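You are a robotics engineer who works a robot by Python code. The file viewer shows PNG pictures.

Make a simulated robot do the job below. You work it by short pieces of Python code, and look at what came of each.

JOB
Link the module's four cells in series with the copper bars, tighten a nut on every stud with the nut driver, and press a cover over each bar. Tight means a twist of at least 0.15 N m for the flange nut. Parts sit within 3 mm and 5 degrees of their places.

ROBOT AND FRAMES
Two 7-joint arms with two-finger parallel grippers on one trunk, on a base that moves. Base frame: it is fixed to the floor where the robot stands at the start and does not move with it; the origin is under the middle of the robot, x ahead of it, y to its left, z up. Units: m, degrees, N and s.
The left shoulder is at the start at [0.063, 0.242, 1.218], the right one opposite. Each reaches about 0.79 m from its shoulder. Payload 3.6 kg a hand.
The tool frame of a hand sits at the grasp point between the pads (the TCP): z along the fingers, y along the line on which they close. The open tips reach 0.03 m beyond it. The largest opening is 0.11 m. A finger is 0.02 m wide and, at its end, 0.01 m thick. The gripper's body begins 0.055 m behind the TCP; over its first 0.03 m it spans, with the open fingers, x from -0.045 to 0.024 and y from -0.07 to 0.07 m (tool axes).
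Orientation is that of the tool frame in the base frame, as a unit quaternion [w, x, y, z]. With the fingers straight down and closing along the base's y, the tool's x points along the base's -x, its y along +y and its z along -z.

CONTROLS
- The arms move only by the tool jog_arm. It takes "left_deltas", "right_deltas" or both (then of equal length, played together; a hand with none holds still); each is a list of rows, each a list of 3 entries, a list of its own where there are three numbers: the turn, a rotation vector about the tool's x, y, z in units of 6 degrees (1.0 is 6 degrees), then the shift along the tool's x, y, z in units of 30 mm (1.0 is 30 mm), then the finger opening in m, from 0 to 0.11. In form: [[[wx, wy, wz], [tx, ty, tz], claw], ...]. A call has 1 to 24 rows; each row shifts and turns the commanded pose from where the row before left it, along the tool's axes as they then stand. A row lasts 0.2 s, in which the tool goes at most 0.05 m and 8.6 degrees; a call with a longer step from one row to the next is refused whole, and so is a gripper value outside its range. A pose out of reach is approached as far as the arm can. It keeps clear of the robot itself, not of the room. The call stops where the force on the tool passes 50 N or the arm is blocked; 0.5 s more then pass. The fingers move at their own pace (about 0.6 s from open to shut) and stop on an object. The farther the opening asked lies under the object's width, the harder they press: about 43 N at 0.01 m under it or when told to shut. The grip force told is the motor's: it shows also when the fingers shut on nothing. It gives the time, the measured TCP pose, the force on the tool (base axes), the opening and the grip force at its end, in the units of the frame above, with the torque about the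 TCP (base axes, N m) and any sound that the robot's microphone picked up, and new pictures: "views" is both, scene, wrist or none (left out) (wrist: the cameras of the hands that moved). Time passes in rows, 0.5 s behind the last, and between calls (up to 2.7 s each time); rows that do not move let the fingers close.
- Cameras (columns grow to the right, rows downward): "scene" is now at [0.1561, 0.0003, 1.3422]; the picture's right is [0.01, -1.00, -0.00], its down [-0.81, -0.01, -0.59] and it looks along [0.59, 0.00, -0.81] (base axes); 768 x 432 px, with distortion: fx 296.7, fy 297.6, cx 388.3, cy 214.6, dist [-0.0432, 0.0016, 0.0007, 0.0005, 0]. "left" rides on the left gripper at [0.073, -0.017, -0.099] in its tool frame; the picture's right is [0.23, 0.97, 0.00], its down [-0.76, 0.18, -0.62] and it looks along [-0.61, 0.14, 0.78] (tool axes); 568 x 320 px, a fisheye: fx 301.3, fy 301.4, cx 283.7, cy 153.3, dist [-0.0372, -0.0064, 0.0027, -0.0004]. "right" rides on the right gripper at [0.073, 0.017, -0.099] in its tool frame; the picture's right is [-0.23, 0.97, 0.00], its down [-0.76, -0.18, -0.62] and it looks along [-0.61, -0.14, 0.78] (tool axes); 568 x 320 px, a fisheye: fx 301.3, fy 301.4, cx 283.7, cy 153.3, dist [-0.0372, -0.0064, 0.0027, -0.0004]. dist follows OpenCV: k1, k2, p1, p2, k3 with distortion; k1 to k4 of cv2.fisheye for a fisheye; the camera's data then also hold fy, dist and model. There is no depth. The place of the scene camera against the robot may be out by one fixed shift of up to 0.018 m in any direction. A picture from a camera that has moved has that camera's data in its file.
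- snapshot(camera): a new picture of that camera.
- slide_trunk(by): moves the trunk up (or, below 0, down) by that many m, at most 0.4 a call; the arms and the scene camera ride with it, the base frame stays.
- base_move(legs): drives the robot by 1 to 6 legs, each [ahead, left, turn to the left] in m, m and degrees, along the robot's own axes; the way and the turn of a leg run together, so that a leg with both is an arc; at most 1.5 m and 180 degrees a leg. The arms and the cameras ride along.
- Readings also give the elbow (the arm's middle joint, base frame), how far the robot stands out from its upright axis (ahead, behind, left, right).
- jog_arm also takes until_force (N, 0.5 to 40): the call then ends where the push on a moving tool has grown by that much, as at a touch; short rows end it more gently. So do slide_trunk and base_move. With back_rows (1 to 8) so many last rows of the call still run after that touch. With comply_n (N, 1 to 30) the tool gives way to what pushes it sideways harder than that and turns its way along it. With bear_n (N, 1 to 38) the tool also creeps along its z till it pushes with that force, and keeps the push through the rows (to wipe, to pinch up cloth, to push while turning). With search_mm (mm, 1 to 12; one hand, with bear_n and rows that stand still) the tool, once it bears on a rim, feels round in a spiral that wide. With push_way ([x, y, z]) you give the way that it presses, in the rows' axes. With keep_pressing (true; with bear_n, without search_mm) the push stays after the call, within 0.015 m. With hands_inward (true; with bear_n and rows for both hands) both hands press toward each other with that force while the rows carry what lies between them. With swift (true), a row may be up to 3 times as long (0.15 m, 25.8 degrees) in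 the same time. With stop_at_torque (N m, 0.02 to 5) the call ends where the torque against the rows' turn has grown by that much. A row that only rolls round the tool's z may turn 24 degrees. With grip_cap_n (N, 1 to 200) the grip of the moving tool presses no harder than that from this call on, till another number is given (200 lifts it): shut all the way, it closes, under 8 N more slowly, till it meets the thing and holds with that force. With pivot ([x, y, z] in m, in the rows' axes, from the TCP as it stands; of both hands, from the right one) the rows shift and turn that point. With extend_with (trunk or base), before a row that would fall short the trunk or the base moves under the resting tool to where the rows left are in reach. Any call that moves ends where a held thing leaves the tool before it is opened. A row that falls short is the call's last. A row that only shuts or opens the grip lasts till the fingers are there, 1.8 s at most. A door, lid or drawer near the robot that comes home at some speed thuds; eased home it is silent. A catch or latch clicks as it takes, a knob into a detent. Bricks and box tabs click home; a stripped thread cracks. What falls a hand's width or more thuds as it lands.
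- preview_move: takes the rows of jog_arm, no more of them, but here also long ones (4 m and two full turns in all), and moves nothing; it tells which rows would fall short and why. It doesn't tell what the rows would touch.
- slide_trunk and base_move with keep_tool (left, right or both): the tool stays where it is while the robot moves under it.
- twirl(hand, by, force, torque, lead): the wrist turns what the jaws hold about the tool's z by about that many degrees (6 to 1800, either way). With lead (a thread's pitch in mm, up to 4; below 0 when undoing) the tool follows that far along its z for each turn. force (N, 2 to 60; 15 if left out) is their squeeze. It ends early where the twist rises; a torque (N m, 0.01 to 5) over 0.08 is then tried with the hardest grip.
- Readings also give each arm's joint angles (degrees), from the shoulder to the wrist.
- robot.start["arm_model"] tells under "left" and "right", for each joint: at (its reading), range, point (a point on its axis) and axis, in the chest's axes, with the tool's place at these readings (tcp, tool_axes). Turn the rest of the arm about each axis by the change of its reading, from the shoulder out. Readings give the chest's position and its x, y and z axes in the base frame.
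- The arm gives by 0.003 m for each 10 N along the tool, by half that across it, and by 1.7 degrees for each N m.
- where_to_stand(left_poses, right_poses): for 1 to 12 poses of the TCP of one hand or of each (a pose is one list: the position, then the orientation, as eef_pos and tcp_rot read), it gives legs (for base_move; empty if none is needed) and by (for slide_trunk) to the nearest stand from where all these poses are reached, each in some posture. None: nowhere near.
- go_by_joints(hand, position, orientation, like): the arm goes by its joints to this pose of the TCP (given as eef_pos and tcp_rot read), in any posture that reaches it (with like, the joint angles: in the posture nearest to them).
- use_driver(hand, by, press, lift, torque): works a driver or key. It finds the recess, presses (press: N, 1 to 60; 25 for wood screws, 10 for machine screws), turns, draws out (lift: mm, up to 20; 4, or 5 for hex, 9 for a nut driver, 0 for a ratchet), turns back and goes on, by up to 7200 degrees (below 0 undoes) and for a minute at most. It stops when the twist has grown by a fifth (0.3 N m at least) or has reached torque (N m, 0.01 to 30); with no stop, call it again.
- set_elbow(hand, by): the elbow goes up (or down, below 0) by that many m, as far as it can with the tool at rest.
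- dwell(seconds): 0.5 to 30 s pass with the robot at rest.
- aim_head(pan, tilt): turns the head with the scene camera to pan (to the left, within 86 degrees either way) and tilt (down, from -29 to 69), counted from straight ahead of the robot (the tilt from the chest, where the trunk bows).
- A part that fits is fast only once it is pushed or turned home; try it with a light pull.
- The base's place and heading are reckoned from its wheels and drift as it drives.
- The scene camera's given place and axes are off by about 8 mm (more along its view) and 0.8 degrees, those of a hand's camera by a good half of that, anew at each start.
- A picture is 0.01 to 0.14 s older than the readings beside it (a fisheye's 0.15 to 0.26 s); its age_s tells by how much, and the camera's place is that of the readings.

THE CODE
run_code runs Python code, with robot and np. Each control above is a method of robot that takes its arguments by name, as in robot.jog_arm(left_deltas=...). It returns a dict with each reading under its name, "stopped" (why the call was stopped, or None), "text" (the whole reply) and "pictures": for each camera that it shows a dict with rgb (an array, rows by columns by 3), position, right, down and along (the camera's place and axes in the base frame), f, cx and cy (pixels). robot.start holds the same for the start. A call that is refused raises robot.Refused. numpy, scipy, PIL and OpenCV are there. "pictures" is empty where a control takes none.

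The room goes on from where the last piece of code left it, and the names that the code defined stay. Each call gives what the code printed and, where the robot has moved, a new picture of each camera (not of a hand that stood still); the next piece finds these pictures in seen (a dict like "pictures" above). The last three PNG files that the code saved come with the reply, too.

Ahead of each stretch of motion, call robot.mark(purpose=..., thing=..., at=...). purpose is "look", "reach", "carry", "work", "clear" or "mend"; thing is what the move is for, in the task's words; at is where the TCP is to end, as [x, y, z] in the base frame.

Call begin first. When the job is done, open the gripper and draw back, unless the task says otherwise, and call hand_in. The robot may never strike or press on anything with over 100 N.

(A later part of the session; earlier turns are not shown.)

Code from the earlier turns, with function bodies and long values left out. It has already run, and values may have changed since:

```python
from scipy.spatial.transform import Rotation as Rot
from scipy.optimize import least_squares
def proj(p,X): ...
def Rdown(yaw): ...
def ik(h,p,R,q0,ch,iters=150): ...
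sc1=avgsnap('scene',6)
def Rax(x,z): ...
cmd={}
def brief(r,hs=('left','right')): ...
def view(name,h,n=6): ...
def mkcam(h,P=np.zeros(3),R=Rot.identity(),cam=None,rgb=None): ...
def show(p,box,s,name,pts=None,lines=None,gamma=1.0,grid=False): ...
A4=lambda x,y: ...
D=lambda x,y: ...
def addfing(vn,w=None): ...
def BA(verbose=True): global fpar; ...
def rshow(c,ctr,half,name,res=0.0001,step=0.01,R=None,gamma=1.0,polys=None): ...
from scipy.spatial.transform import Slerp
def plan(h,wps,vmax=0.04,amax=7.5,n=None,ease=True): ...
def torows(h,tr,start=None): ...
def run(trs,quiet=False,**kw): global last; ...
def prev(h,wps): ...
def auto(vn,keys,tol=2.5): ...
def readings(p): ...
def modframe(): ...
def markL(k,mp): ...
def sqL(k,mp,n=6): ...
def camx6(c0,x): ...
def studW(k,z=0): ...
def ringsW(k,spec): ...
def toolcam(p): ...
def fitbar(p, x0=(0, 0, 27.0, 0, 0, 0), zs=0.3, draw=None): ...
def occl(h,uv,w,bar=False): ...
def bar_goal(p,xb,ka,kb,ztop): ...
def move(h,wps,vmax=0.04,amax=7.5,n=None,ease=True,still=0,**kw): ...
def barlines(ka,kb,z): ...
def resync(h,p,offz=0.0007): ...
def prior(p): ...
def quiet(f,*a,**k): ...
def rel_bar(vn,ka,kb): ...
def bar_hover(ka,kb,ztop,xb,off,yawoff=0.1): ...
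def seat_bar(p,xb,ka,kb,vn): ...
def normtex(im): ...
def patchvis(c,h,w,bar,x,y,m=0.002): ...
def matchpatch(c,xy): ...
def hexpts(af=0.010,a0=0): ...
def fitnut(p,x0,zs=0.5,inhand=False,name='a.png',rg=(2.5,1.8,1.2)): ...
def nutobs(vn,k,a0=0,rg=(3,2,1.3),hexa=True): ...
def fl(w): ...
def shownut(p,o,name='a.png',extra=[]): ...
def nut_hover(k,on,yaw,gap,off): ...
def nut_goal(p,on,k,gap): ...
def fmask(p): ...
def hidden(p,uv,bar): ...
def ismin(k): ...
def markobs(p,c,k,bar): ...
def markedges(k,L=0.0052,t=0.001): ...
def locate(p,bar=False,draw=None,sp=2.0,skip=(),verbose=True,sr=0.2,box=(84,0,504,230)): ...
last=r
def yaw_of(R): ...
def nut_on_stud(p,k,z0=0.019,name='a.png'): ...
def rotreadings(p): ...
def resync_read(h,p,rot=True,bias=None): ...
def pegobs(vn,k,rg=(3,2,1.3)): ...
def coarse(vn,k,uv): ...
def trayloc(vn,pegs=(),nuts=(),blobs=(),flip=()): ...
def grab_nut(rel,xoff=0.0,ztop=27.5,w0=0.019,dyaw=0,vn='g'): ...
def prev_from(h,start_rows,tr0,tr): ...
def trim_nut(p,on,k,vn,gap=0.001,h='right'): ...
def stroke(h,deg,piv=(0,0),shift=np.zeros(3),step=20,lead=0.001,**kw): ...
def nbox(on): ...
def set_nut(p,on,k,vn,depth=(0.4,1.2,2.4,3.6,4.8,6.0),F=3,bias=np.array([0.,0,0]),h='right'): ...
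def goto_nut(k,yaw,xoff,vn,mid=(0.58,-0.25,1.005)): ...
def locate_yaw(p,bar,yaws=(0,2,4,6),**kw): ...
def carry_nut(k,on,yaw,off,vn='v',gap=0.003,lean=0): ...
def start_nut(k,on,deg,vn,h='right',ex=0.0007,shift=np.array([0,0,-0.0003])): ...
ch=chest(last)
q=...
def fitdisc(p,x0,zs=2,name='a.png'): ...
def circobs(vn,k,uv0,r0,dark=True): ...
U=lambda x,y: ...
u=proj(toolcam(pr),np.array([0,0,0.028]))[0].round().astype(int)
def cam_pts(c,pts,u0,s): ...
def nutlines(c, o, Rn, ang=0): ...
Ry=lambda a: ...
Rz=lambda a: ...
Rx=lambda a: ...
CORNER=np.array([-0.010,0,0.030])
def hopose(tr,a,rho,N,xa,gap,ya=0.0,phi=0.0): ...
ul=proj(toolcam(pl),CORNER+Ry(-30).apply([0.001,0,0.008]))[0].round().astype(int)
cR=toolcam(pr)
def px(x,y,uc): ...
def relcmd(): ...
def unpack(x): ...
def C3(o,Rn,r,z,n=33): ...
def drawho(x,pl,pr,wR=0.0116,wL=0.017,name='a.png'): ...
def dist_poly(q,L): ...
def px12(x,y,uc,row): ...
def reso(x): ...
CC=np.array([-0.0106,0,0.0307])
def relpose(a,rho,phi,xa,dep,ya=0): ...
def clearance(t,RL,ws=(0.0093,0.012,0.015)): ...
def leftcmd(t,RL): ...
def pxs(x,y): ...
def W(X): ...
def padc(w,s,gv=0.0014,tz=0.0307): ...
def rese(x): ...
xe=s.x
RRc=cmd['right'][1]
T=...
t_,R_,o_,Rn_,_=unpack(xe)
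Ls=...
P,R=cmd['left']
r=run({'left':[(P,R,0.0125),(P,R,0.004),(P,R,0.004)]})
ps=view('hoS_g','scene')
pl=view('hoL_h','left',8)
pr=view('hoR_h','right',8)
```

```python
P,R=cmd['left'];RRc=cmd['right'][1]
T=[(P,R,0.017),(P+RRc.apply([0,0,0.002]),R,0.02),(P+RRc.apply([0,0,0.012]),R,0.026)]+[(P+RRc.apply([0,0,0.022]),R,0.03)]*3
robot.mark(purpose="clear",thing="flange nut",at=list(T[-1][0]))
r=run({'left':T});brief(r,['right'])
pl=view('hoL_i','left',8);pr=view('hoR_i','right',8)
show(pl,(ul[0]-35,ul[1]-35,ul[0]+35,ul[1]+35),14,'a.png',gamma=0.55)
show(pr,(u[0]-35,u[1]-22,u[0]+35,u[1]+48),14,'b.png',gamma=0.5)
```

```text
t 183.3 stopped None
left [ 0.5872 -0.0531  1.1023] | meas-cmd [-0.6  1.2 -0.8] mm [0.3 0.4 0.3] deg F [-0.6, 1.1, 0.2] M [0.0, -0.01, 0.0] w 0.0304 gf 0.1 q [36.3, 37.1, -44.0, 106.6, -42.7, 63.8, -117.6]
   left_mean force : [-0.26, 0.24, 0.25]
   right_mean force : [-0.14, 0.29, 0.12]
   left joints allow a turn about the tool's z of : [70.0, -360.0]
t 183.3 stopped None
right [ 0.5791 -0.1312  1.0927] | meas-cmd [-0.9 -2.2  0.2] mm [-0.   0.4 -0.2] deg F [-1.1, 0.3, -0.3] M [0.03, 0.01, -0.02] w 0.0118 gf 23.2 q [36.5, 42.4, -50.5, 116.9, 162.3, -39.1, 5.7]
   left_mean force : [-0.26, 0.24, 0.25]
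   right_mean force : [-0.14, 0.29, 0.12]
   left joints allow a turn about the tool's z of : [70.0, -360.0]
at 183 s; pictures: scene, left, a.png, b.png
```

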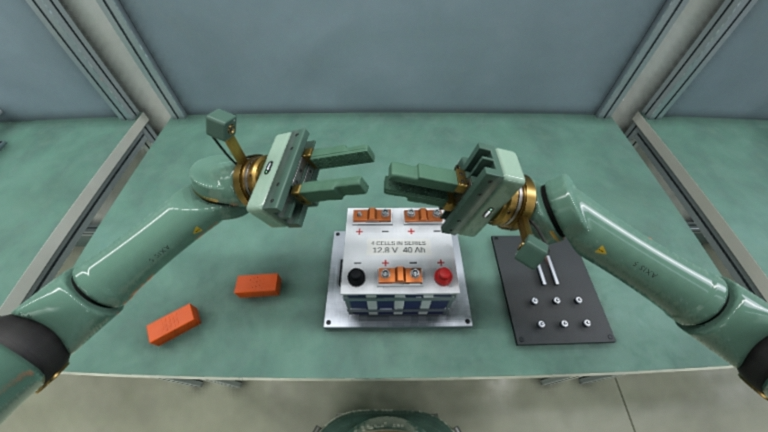

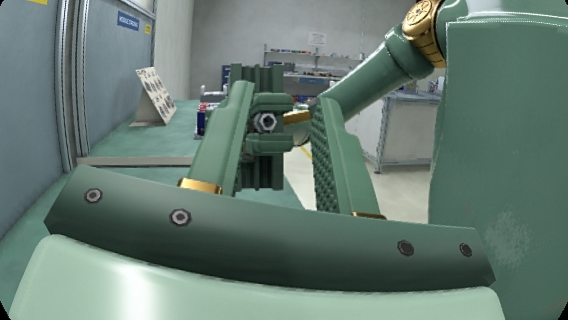

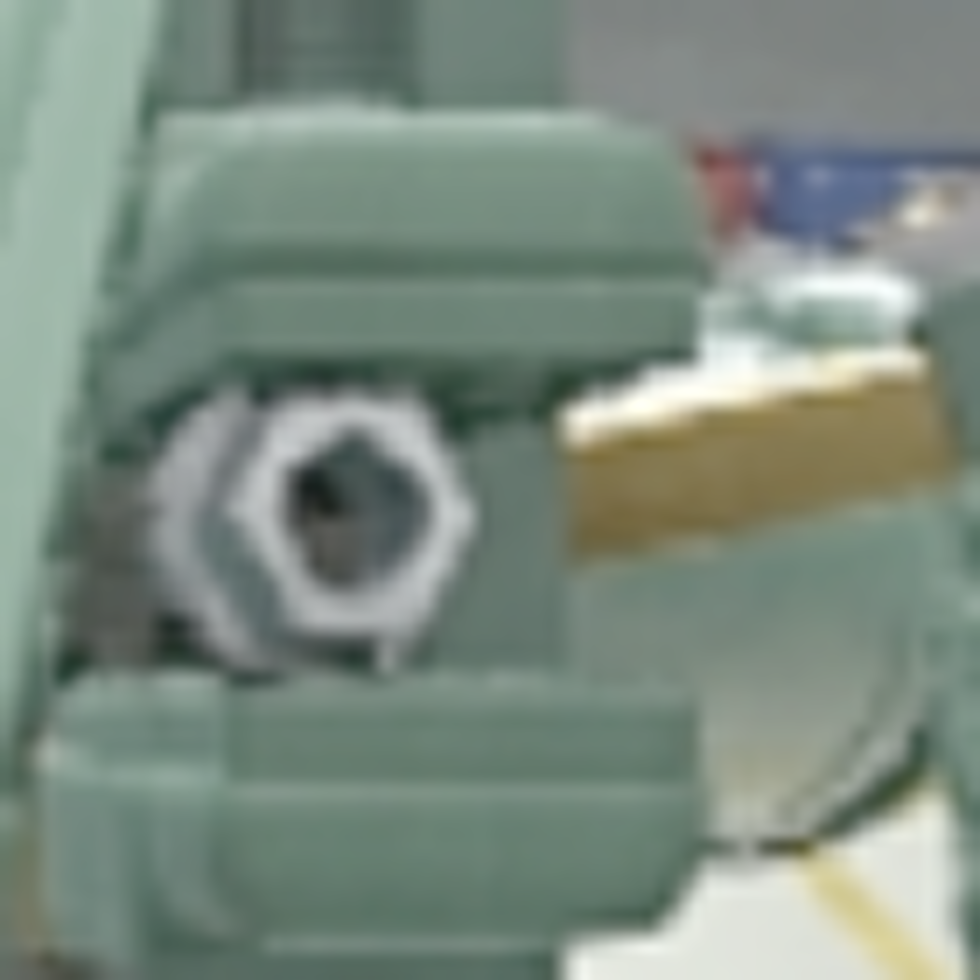

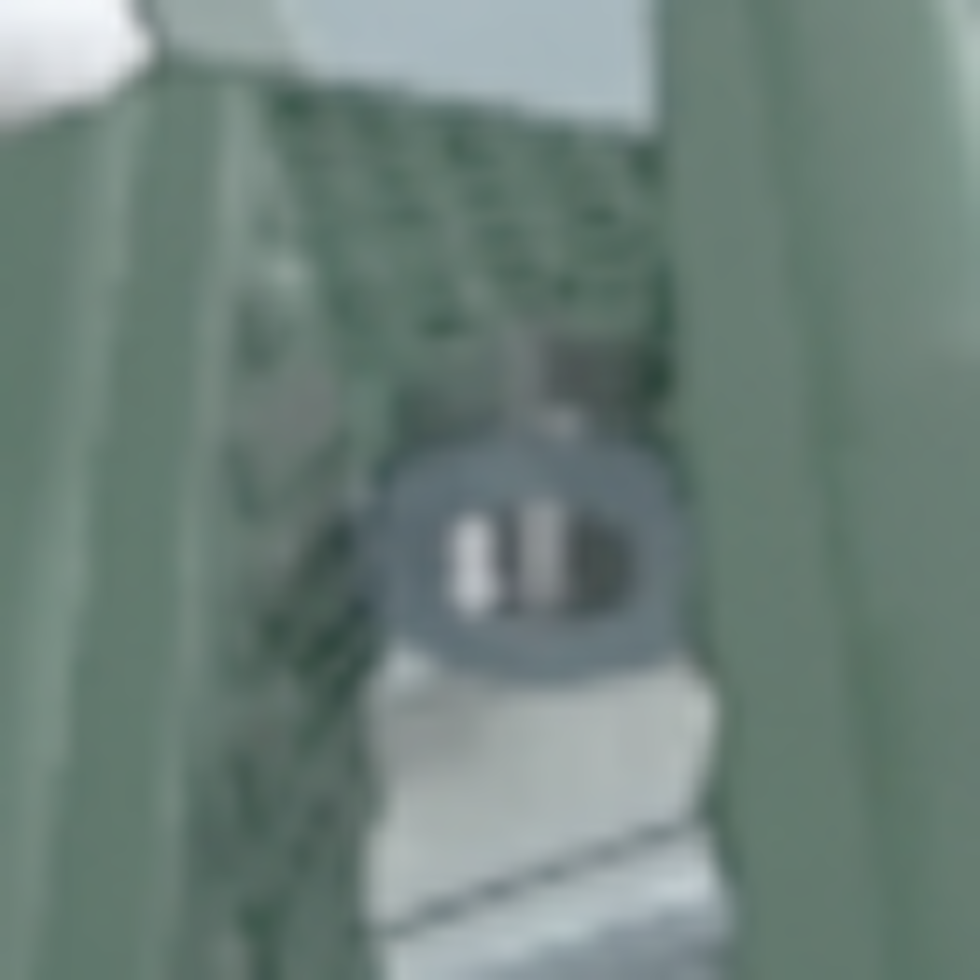

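```python
tp0,Rp0=relcmd()
def pxr(x,y): return np.array([(x+.5)/14-.5+u[0]-35,(y+.5)/14-.5+u[1]-22])
def resi(x):
    t,R_,o,Rn,ang=unpack(x);cL=mkcam('left',t,R_);e=[]
    vp=lambda s:np.array([[-0.0103,s*0.0069,0.0307],[0.0091,s*0.0069,0.0307]])
    for X,q in ((vp(1)[0],(228,352)),(vp(1)[1],(700,358)),(vp(-1)[0],(228,682)),(vp(-1)[1],(700,690))):
        e+=list((proj(cL,X)[0]-px(*q,ul))/0.5)
    H=o+Rn.apply(hexpts(0.010,ang)+[0,0,0.006])
    e+=[dist_poly(px(*q,ul),proj(cL,H))/0.4 for q in [(228,515),(478,515),(345,393),(350,638),(255,455),(450,455),(258,582),(448,582)]]
    e+=[dist_poly(px(*q,ul),proj(cL,C3(o,Rn,0.0066,0.0005)))/0.5 for q in [(150,520),(175,440),(190,630)]]
    e+=[dist_poly(pxr(*q),proj(cR,C3(o,Rn,0.0066,0)))/0.4 for q in [(362,560),(400,470),(540,430),(540,686),(430,655),(650,665),(650,455)]]
    e+=[dist_poly(pxr(*q),proj(cR,C3(o,Rn,0.0035,0)))/0.5 for q in [(445,562),(540,500),(540,625),(637,562)]]
    return np.r_[e,(x[:3]-xe[:3])/1.0,x[3:6]/0.4,x[7]/0.5,x[11]/10]
s=least_squares(resi,np.r_[xe[:6],-7,0,23,0,18,0],loss='soft_l1');xi=s.x
print(xi.round(2));print(np.sqrt(np.diag(np.linalg.inv(s.jac.T@s.jac))).round(2));print(s.fun.round(1))
drawho(xi,pl,pr,0.0138,0.032)
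# reach of the right arm for a hand leaned by 55 deg toward the camera side, near the tray
q0=last['right_joint angles']
for pos in [(0.62,-0.37),(0.63,-0.40),(0.52,-0.52),(0.56,-0.29)]:
  for yaw in (-90,-45,0,45,90,135,180):
    out=[]
    for a in (0,30,55):
        R=Rdown(yaw)*Ry(a);P=np.r_[pos,0.83]-R.apply(CORNER)
        q,e,el=ik('right',P,R,q0 if a==0 else q,ch);out.append((np.round(q).astype(int).tolist(),round(float(e),4)))
    if max(o[1] for o in out)<0.002: print(pos,yaw,out[0][0],out[2][0],el.round(2))
print(Rdown(0).as_matrix(),(Rdown(0)*Ry(55)).as_matrix())
```

```text
[-0.74  1.36  2.91 -0.08  0.07  0.05 -6.72 -0.08 22.66 -4.68 17.01  1.49]
[0.41 0.37 1.04 0.39 0.38 0.35 0.29 0.17 0.48 1.72 1.01 1.24]
[ 0.7 -0.1 -0.4 -0.   0.8  1.3 -0.2  0.1  0.1 -0.3 -0.3 -0.5  0.1 -1.2 -1.2 -0.4 -0.4  0.  -0.1 -2.6  0.4  0.3  0.6 -0.6  0.  -0.9 -0.5 -0.8 -0.3
 -2.4  0.1 -0.5 -0.6 -0.2  0.2  0.1 -0.2  0.1]
lensR in L [[318.1385 114.7829]] lensL in R [[285.7549  54.4337]]
(0.62, -0.37) -45 [91, 52, -116, 110, 96, -74, 128] [61, 38, -72, 50, 162, -129, 99] [ 0.48 -0.52  1.08]
(0.62, -0.37) 45 [67, 57, -85, 109, 95, -92, 37] [80, 14, -116, 56, 151, -145, 58] [ 0.55 -0.4   1.12]
(0.62, -0.37) 90 [54, 54, -67, 108, 95, -102, -8] [77, 21, -112, 90, 124, -155, 54] [ 0.54 -0.43  1.11]
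(0.62, -0.37) 135 [22, 18, -9, 106, 94, -161, -48] [13, 27, -46, 117, 12, -127, -50] [ 0.31 -0.47  0.94]
(0.62, -0.37) 180 [27, 30, -23, 106, 162, 142, -26] [-17, 20, -6, 127, 162, 56, 8] [ 0.17 -0.45  0.94]
(0.63, -0.4) -45 [86, 56, -109, 107, 97, -77, 122] [60, 35, -62, 39, 162, -143, 102] [ 0.49 -0.5   1.07]
(0.63, -0.4) 45 [64, 59, -81, 106, 96, -92, 31] [79, 17, -113, 54, 147, -147, 55] [ 0.55 -0.41  1.12]
(0.63, -0.4) 90 [50, 56, -62, 105, 95, -102, -15] [74, 26, -107, 90, 120, -159, 51] [ 0.52 -0.46  1.1 ]
(0.63, -0.4) 135 [23, 17, -4, 103, 91, -161, -56] [10, 28, -39, 117, 9, -119, -58] [ 0.3  -0.47  0.94]
(0.52, -0.52) -90 [48, 84, -73, 119, 90, -77, 151] [4, 73, -26, 77, 162, -93, 89] [ 0.28 -0.64  1.12]
(0.52, -0.52) 0 [46, 86, -73, 120, 90, -74, 59] [67, 51, -92, 66, 158, -148, 77] [ 0.45 -0.57  1.11]
(0.52, -0.52) 45 [42, 87, -68, 119, 91, -74, 12] [69, 49, -99, 90, 140, -156, 70] [ 0.46 -0.56  1.11]
(0.52, -0.52) 90 [22, 85, -47, 117, 92, -77, -34] [64, 54, -105, 116, 109, -162, 56] [ 0.43 -0.58  1.1 ]
(0.52, -0.52) 135 [2, 24, 21, 116, 100, -162, -70] [-29, 17, 3, 132, -10, -77, -96] [ 0.11 -0.44  0.96]
(0.56, -0.29) -45 [111, 27, -145, 121, 86, -50, 153] [74, 45, -103, 79, 162, -91, 88] [ 0.48 -0.54  1.12]
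(0.56, -0.29) 45 [72, 49, -97, 122, 90, -93, 59] [84, 8, -122, 69, 156, -135, 67] [ 0.56 -0.36  1.14]
(0.56, -0.29) 90 [60, 49, -81, 120, 92, -103, 13] [82, 6, -123, 93, 135, -146, 64] [ 0.56 -0.35  1.13]
(0.56, -0.29) 135 [36, 40, -51, 119, 94, -128, -31] [79, 13, -130, 118, 110, -162, 58] [ 0.55 -0.39  1.11]
(0.56, -0.29) 180 [27, 31, -38, 118, 162, 144, -8] [-19, 26, -30, 133, 131, 67, 30] [ 0.16 -0.47  0.95]
[[-1.  0.  0.]
 [ 0.  1.  0.]
 [ 0.  0. -1.]] [[-0.5736  0.     -0.8192]
 [ 0.      1.      0.    ]
 [ 0.8192  0.     -0.5736]]
at 183 s; pictures: a.png
```

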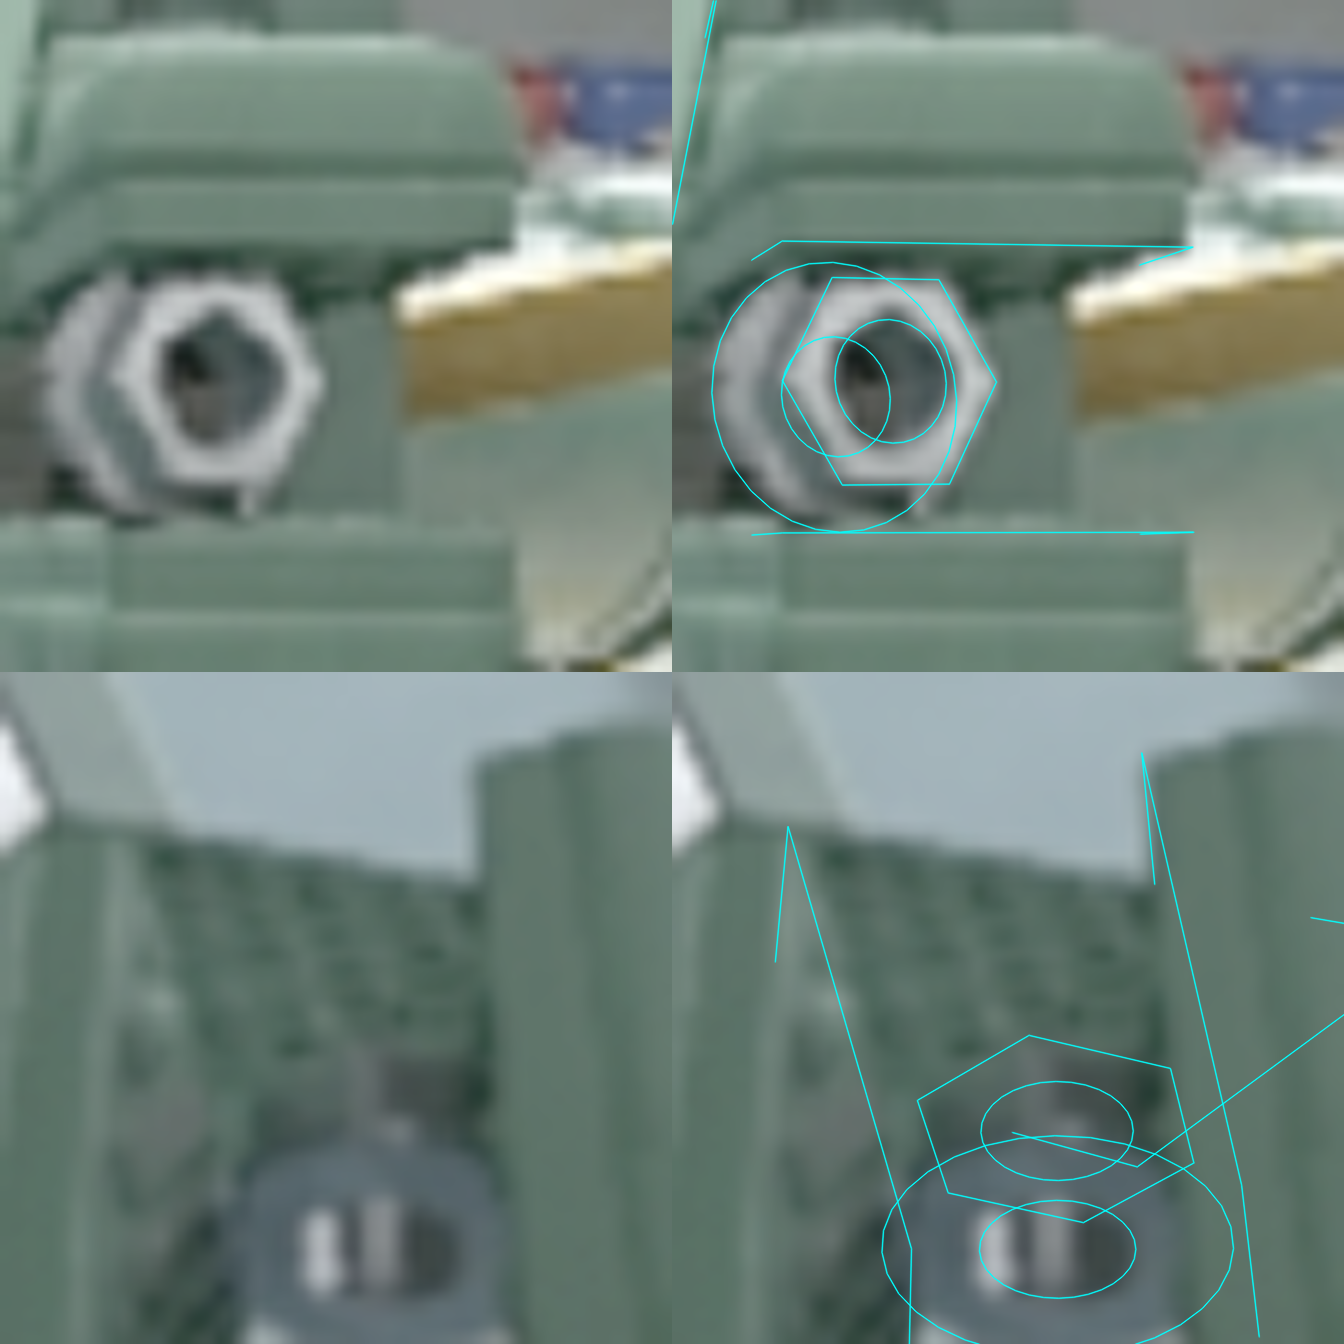

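```python
SP=np.array([0.52,-0.525]);YF=-90
def leanpose(a,hc,pt=None,xy=None):
    """hand leaned by a; tool point pt over xy; leading corner at height hc"""
    R=Rdown(YF)*Ry(a);pt=CC if pt is None else np.array(pt);xy=SP if xy is None else xy
    P=np.r_[xy-R.apply(pt)[:2],hc-R.apply(CC)[2]];return P,R
NP1=np.array([-0.0067,0,0.0227])
Pa,Ra_=leanpose(57,0.838,NP1)
Rm=Slerp([0,1],Rot.concatenate([cmd['right'][1],Ra_]))(0.55)
tR=plan('right',[(np.array([0.555,-0.36,1.06]),Rm),(Pa+[0,-0.005,0.06],Ra_),(Pa,Ra_)],vmax=0.045)
RLw=Rax([0,0,1],[0,-1,0]);PLw=np.array([0.60,0.14,1.09])
tL=plan('left',[(PLw,RLw,0.05)])
N=max(len(tR),len(tL));tLp=tL+[tL[-1]]*(N-len(tL));print(N,len(tL))
print(robot.preview_move(left_deltas=torows('left',tLp),right_deltas=torows('right',tR))['text'])
print(proj(sc1,np.r_[SP,0.824])*2)
```

```text
16 7
every row is in reach
[[1250.3615  625.0629]]
at 183 s; pictures: scene
```

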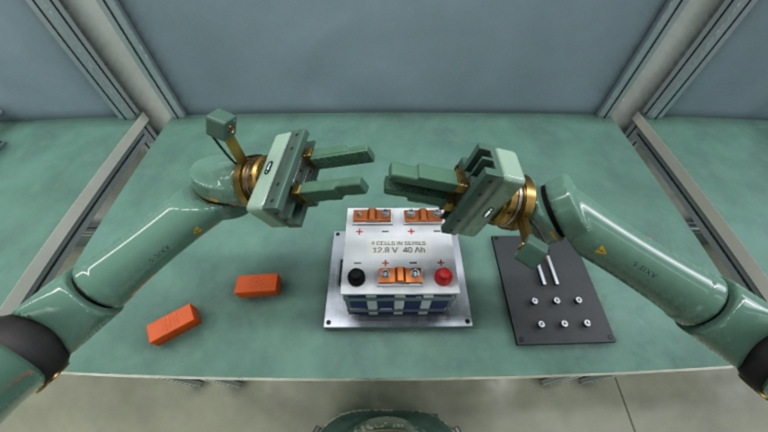

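```python
robot.mark(purpose="mend",thing="flange nut",at=list(Pa-[0,0,0.013]))
r=run({'left':tLp,'right':tR})
if not r['stopped']:
    pr=view('fl_a','right');ps=view('fl_s','scene')
    show(ps,(560,230,768,400),5,'a.png')
```

```text
t 186.9 stopped None
left [0.6007 0.1404 1.0918] | meas-cmd [0.7 0.4 1.8] mm [ 0.2  0.2 -0.2] deg F [0.3, 0.0, -0.1] M [-0.01, -0.02, 0.02] w 0.0505 gf 0.0 q [30.0, 71.3, -33.3, 106.0, -39.0, 76.4, -115.2]
right [ 0.5198 -0.5421  0.8657] | meas-cmd [-0.2 -1.7  2.1] mm [-0.1  0.4  0.3] deg F [0.2, 0.6, 0.4] M [0.03, 0.0, 0.03] w 0.0117 gf 22.3 q [-4.5, 61.1, 1.0, 77.1, 155.0, -111.4, 106.0]
   left joints allow a turn about the tool's z of : [70.0, -300.0]
   right joints allow a turn about the tool's z of : [80.0, -320.0]
at 187 s; pictures: scene, right, left, a.png
```

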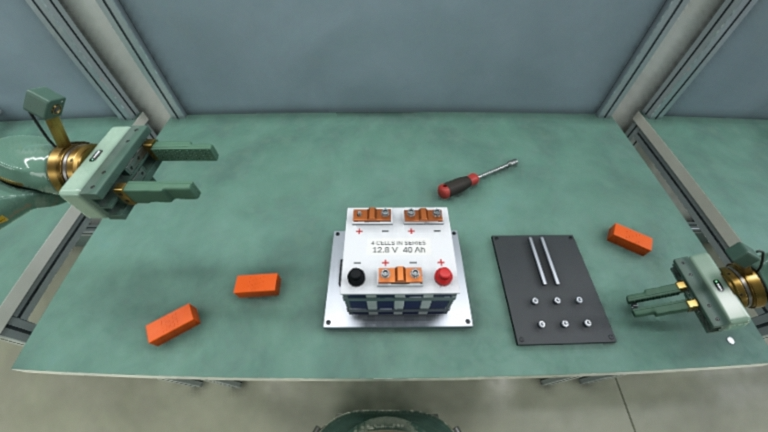

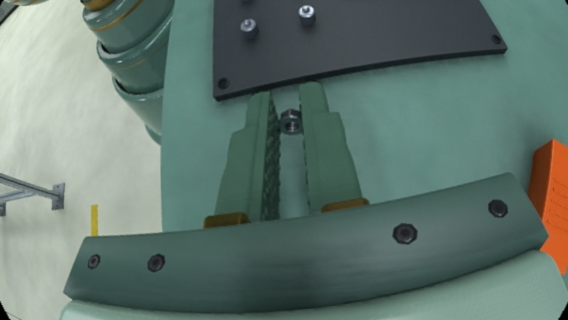

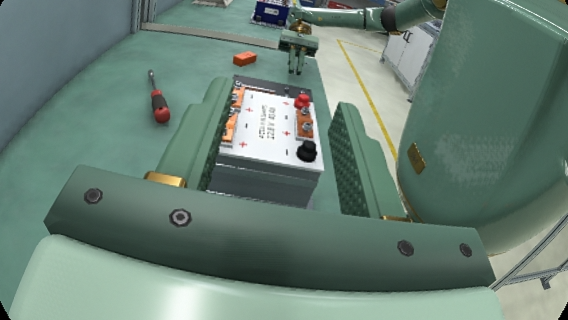

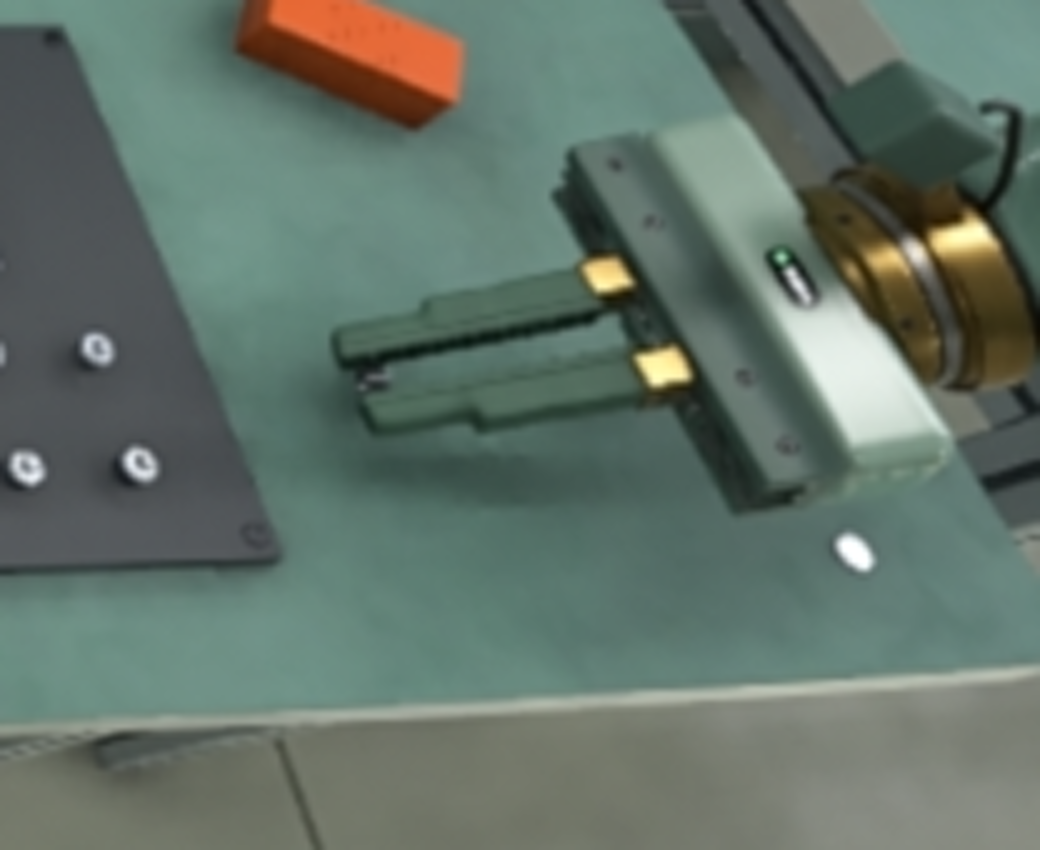

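```python
P,R=cmd['right']
T=[(P-[0,0,d*1e-3],R,0.006) for d in (5,9,11.5,13.5,15,16.5,18,19.5)]
r=run({'right':T},until_force=2.5)
pr=view('fl_b','right');print(readings(pr)-P, (readings(pr).mean(0)+R.apply(CC)))
show(pr,(u[0]-35,u[1]-22,u[0]+35,u[1]+48),14,'b.png',gamma=0.6)
```

```text
t 188.8 stopped None
right [ 0.5194 -0.5418  0.8461] | meas-cmd [-0.6 -1.4  2. ] mm [-0.1  0.4  0.3] deg F [0.2, 0.0, -0.7] M [-0.03, 0.0, 0.03] w 0.0117 gf 22.6 q [-1.7, 58.8, -1.4, 73.5, 153.1, -112.1, 104.1]
   right joints allow a turn about the tool's z of : [80.0, -310.0]
[[-0.0006 -0.0014 -0.0175]
 [-0.0009  0.0012 -0.0168]
 [-0.0004 -0.0018 -0.0174]] [ 0.5194 -0.5211  0.8208]
at 189 s; pictures: scene, right, b.png
```

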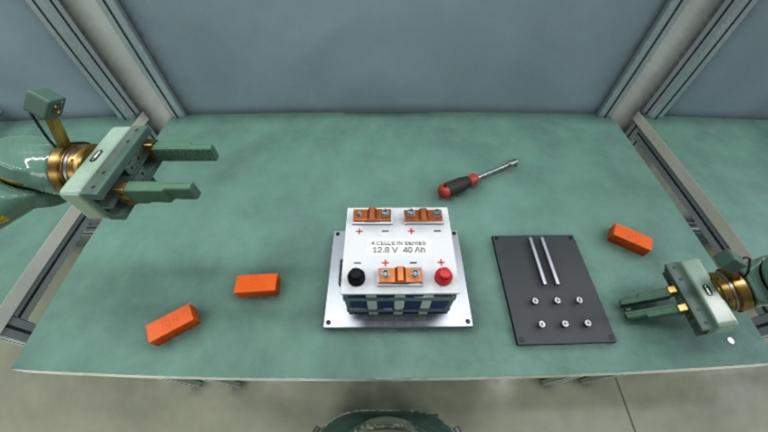

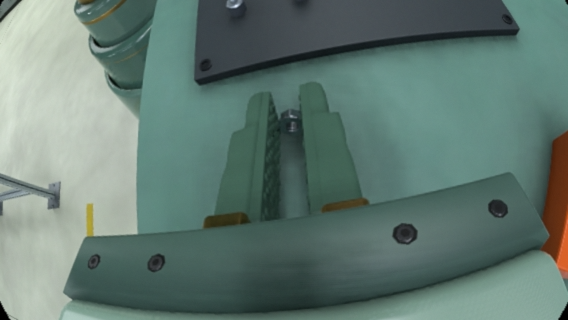

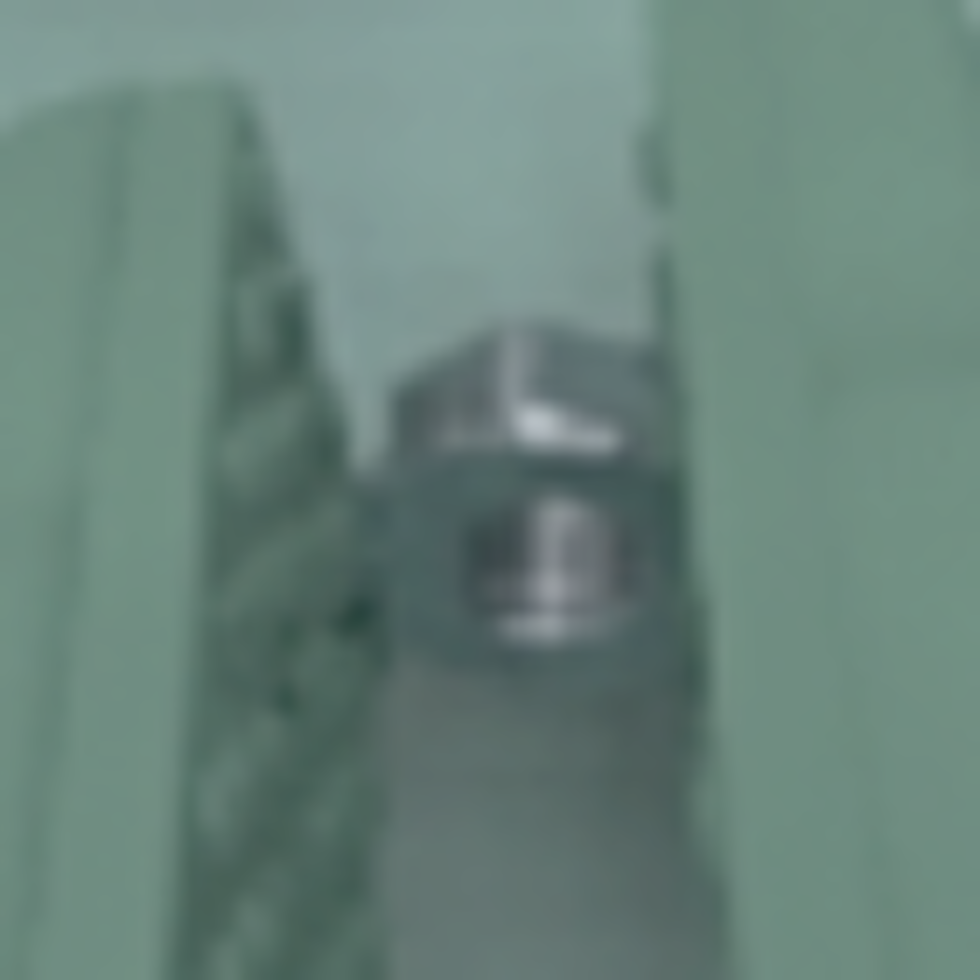

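```python
P,R=cmd['right']
T=[(P-[0,0,d*1e-3],R,0.006) for d in (1.2,2.4,3.6,4.8,6,7.2,8.4)]
r=run({'right':T},until_force=2.5)
pr=view('fl_c','right');print(readings(pr)-P, (readings(pr).mean(0)+R.apply(CC)))
show(pr,(u[0]-35,u[1]-22,u[0]+35,u[1]+48),14,'b.png',gamma=0.6)
```

```text
t 189.9 stopped stopped in row 3 (right hand): the force on the tool changed by as much as was asked; the commanded pose now lies on the row's line, as far along as the tool got
right [ 0.521  -0.5424  0.8451] | meas-cmd [ 1.  -2.   9.4] mm [-0.1  0.4  0.3] deg F [-1.0, 1.4, 1.0] M [0.0, 0.0, -0.01] w 0.0117 gf 22.6 q [-1.3, 58.7, -1.7, 73.1, 153.1, -112.2, 104.0]
   right joints allow a turn about the tool's z of : [80.0, -310.0]
   stopped in row 3 (right hand) : the force on the tool changed by as much as was asked; the commanded pose now lies on the row's line, as far along as the tool got
[[ 0.001  -0.002   0.001 ]
 [-0.0007  0.0004  0.0004]
 [ 0.0003 -0.002   0.0014]] [ 0.5202 -0.5216  0.8195]
at 190 s; pictures: scene, b.png
```

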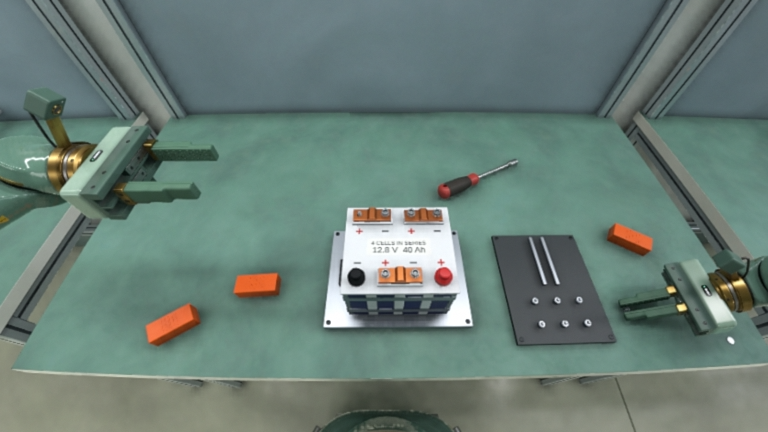

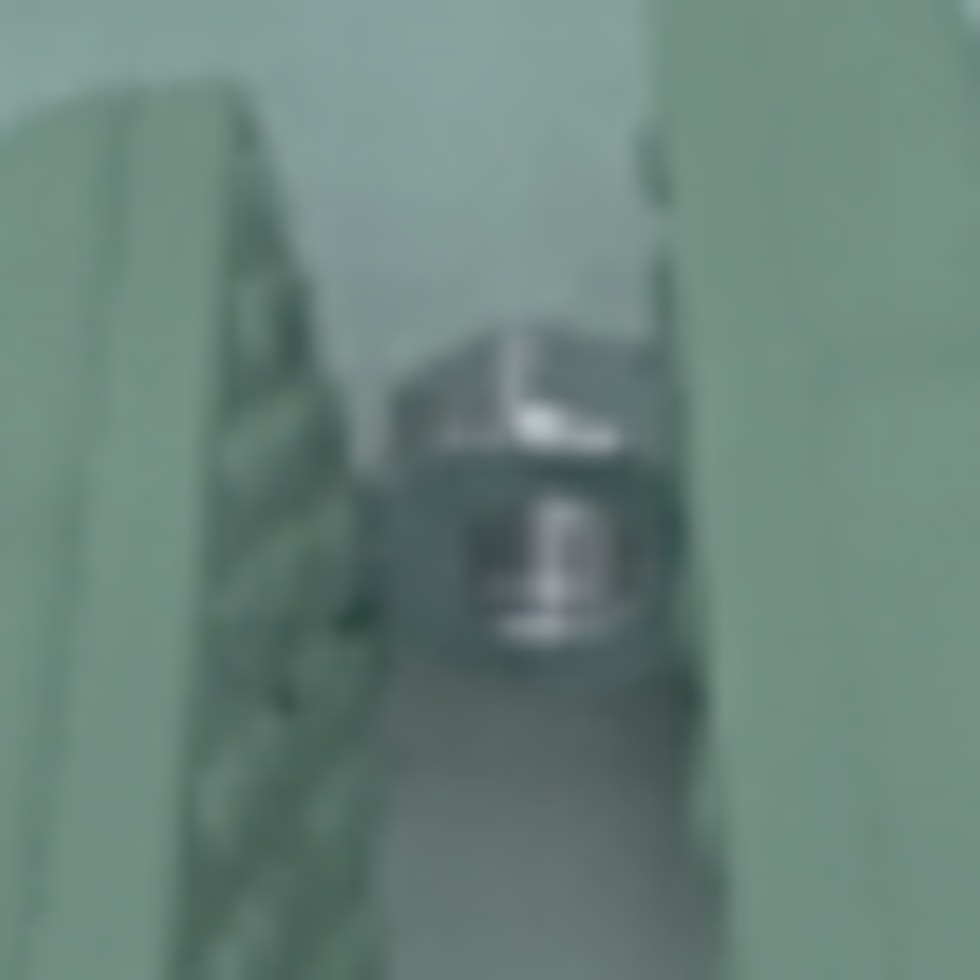

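```python
cmd['right']=(P-[0,0,0.0014],R);ZT=cmd['right'][0][2]+R.apply(CC)[2];print('table in cmd terms',ZT)
P,R=cmd['right']
r=run({'right':[(P+[0,0,0.0003],R,0.0165)]*3})
pr=view('fl_d','right',8);print((readings(pr).mean(0)+R.apply(CC)))
show(pr,(u[0]-35,u[1]-22,u[0]+35,u[1]+48),14,'b.png',gamma=0.6)
```

```text
table in cmd terms 0.8171
t 190.9 stopped None
right [ 0.5205 -0.5425  0.8456] | meas-cmd [ 0.5 -2.1  2.6] mm [-0.1  0.4  0.3] deg F [0.2, 0.0, 0.6] M [0.03, 0.0, 0.03] w 0.0166 gf 0.1 q [-1.6, 58.8, -1.6, 73.3, 153.1, -112.1, 104.0]
   left_mean force : [0.32, -0.2, -0.5]
   right_mean force : [-0.13, 0.32, -0.53]
   right joints allow a turn about the tool's z of : [80.0, -310.0]
[ 0.5196 -0.5217  0.8197]
at 191 s; pictures: scene, right, b.png
```

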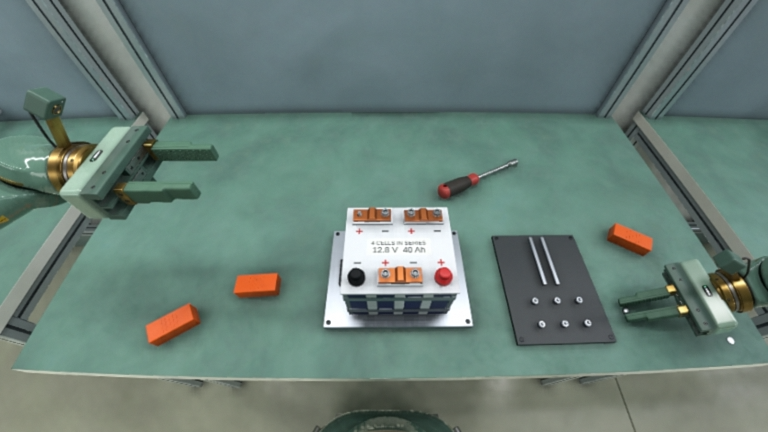

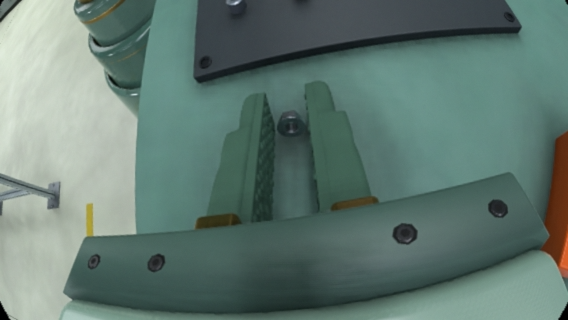

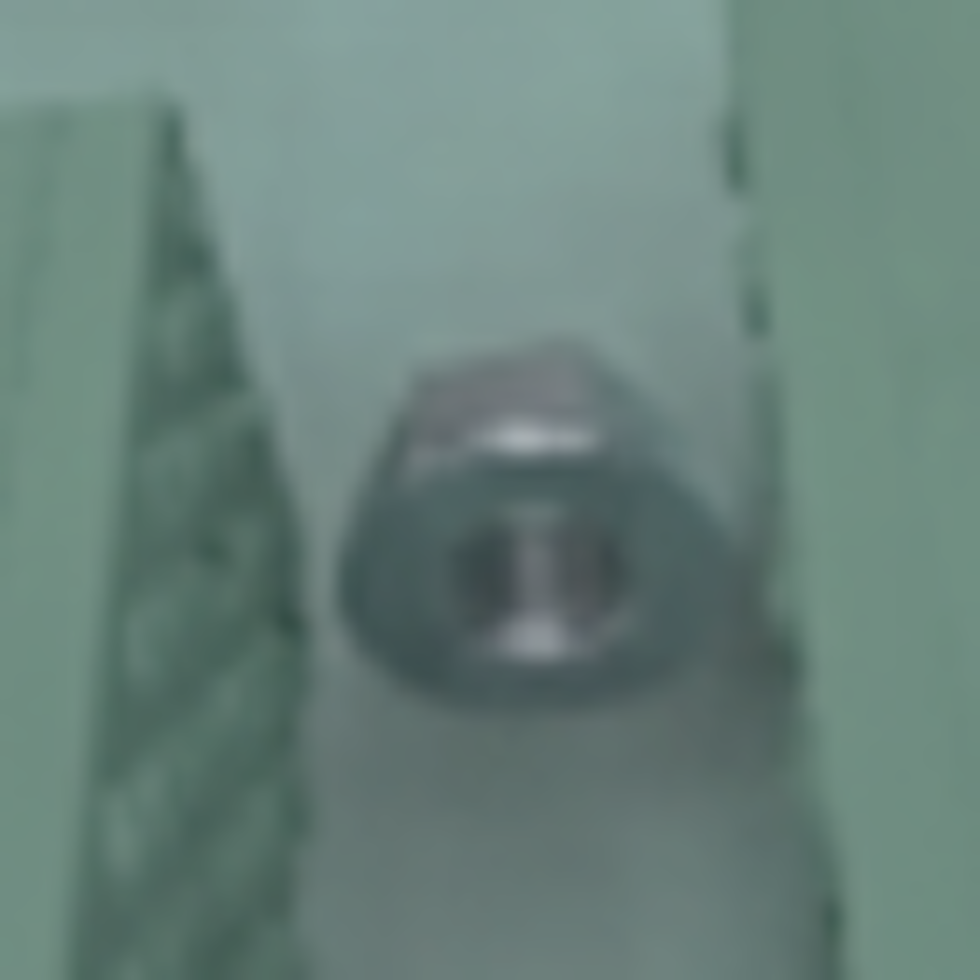

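```python
def sidenut(x,ztab=0.820,hh=70):
    """x: flange-face centre xy, heading of the hex (deg); returns o,Rn in world"""
    hd=np.radians(x[2]);h=np.array([np.cos(hd)*np.sin(np.radians(hh)),np.sin(hd)*np.sin(np.radians(hh)),-np.cos(np.radians(hh))])
    Rn=Rax([-np.sin(hd),np.cos(hd),0],h);return np.array([x[0],x[1],ztab+0.0066*np.sin(np.radians(hh))+0.0003]),Rn
Pw=readings(pr).mean(0);Pw[:2]=cmd['right'][0][:2];cW=mkcam('right',Pw,cmd['right'][1],rgb=pr['rgb'])
def f(x):
    o,Rn=sidenut([x[0]*1e-3,x[1]*1e-3,x[2]],hh=x[3]);H=o+Rn.apply(hexpts(0.010,0)+[0,0,0.006])
    e=[dist_poly(pxr(*q),proj(cW,C3(o,Rn,0.0066,0)))/0.4 for q in [(338,580),(380,660),(530,714),(650,685),(530,462),(680,490),(400,500)]]
    e+=[dist_poly(pxr(*q),proj(cW,H))/0.4 for q in [(418,372),(495,355),(572,338),(630,395),(392,440)]]
    return np.r_[e,(x[3]-70)/3]
s=least_squares(f,[520,-525,90,70]);print(s.x.round(2),s.fun.round(1));xs=s.x
o,Rn=sidenut([xs[0]*1e-3,xs[1]*1e-3,xs[2]],hh=xs[3])
show(cW,(u[0]-35,u[1]-22,u[0]+35,u[1]+48),14,'b.png',None,nutlines(cW,o,Rn),gamma=0.6)
```

```text
[ 519.4  -525.67   88.44   72.95] [ 0.4 -1.5 -0.1 -0.5 -0.7  0.  -0.2  0.   0.6  1.3 -2.6 -1.4  1. ]
at 191 s; pictures: b.png
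```

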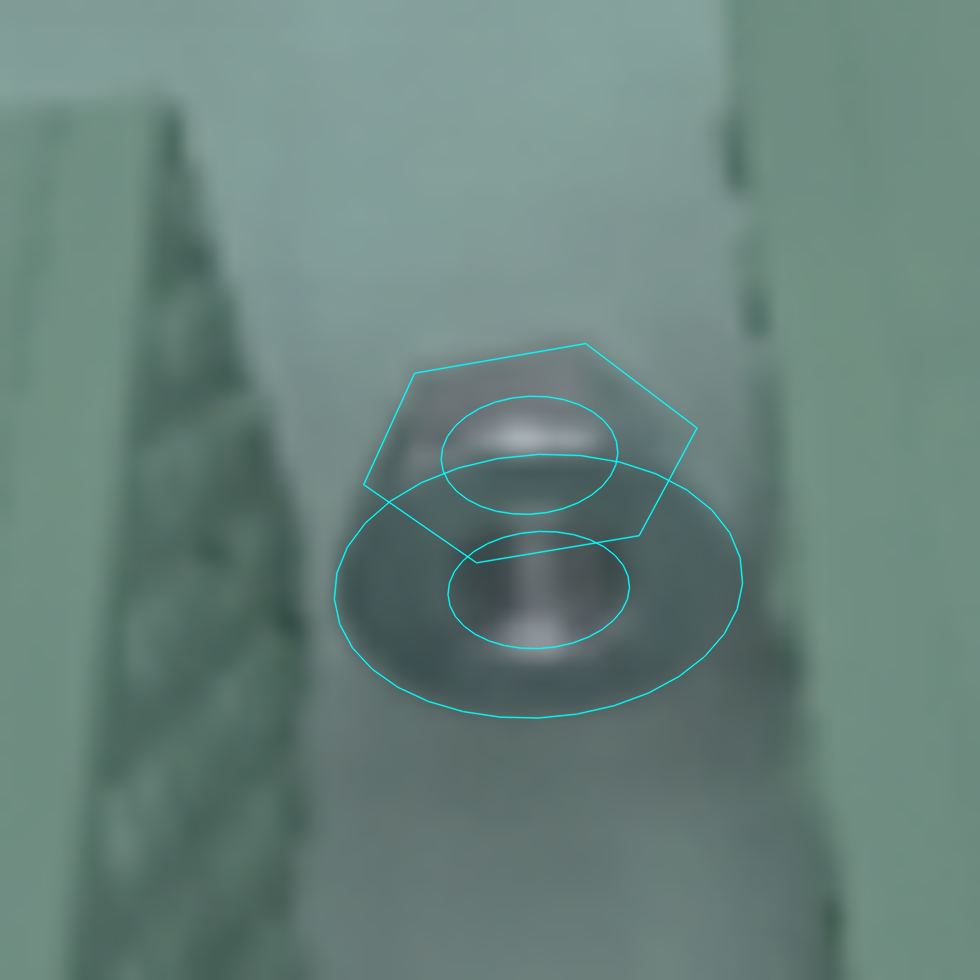

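```python
RIM=o+Rn.apply([0,0,0.0006]);NP2=np.array([-0.0063,0,0.0265])
T=[]
for a,hc,w in [(53,0.8215,0.020),(45,0.824,0.022),(37,0.825,0.022),(29,0.825,0.022),(21,0.825,0.022),(13,0.825,0.022),(5,0.8245,0.022),(0,0.824,0.022),(0,0.824,0.022),(0,0.824,0.022)]:
    p_,R_=leanpose(a,hc,NP2,RIM[:2]);T.append((p_,R_,w))
print(robot.preview_move(right_deltas=torows('right',T))['text'])
robot.mark(purpose="mend",thing="flange nut",at=list(T[-1][0]))
r=run({'right':T})
pr=view('fl_e','right',8);print(readings(pr)-cmd['right'][0],(readings(pr).mean(0)+cmd['right'][1].apply(CC)))
Pw=readings(pr).mean(0);Pw[:2]=cmd['right'][0][:2];cW=mkcam('right',Pw,cmd['right'][1],rgb=pr['rgb'])
show(cW,(u[0]-35,u[1]-30,u[0]+35,u[1]+40),14,'b.png',None,nutlines(cW,o,Rn),gamma=0.6)
```

```text
every row is in reach
t 193.0 stopped None
right [ 0.5189 -0.5188  0.8568] | meas-cmd [-0.5 -0.   2.1] mm [-0.3  0.2 -0. ] deg F [0.6, 0.2, 0.0] M [0.03, 0.01, 0.02] w 0.022 gf 0.0 q [-7.0, 73.0, -8.9, 119.2, 92.1, -94.7, 149.5]
   left_mean force : [-0.31, -0.11, -0.27]
   right_mean force : [0.31, 0.21, -0.38]
   right joints allow a turn about the tool's z of : [20.0, -320.0]
[[-0.0005 -0.      0.0021]
 [-0.0014  0.0011  0.0009]
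 [-0.0005 -0.0005  0.0021]] [ 0.5186 -0.5292  0.8257]
at 193 s; pictures: scene, right, b.png
```

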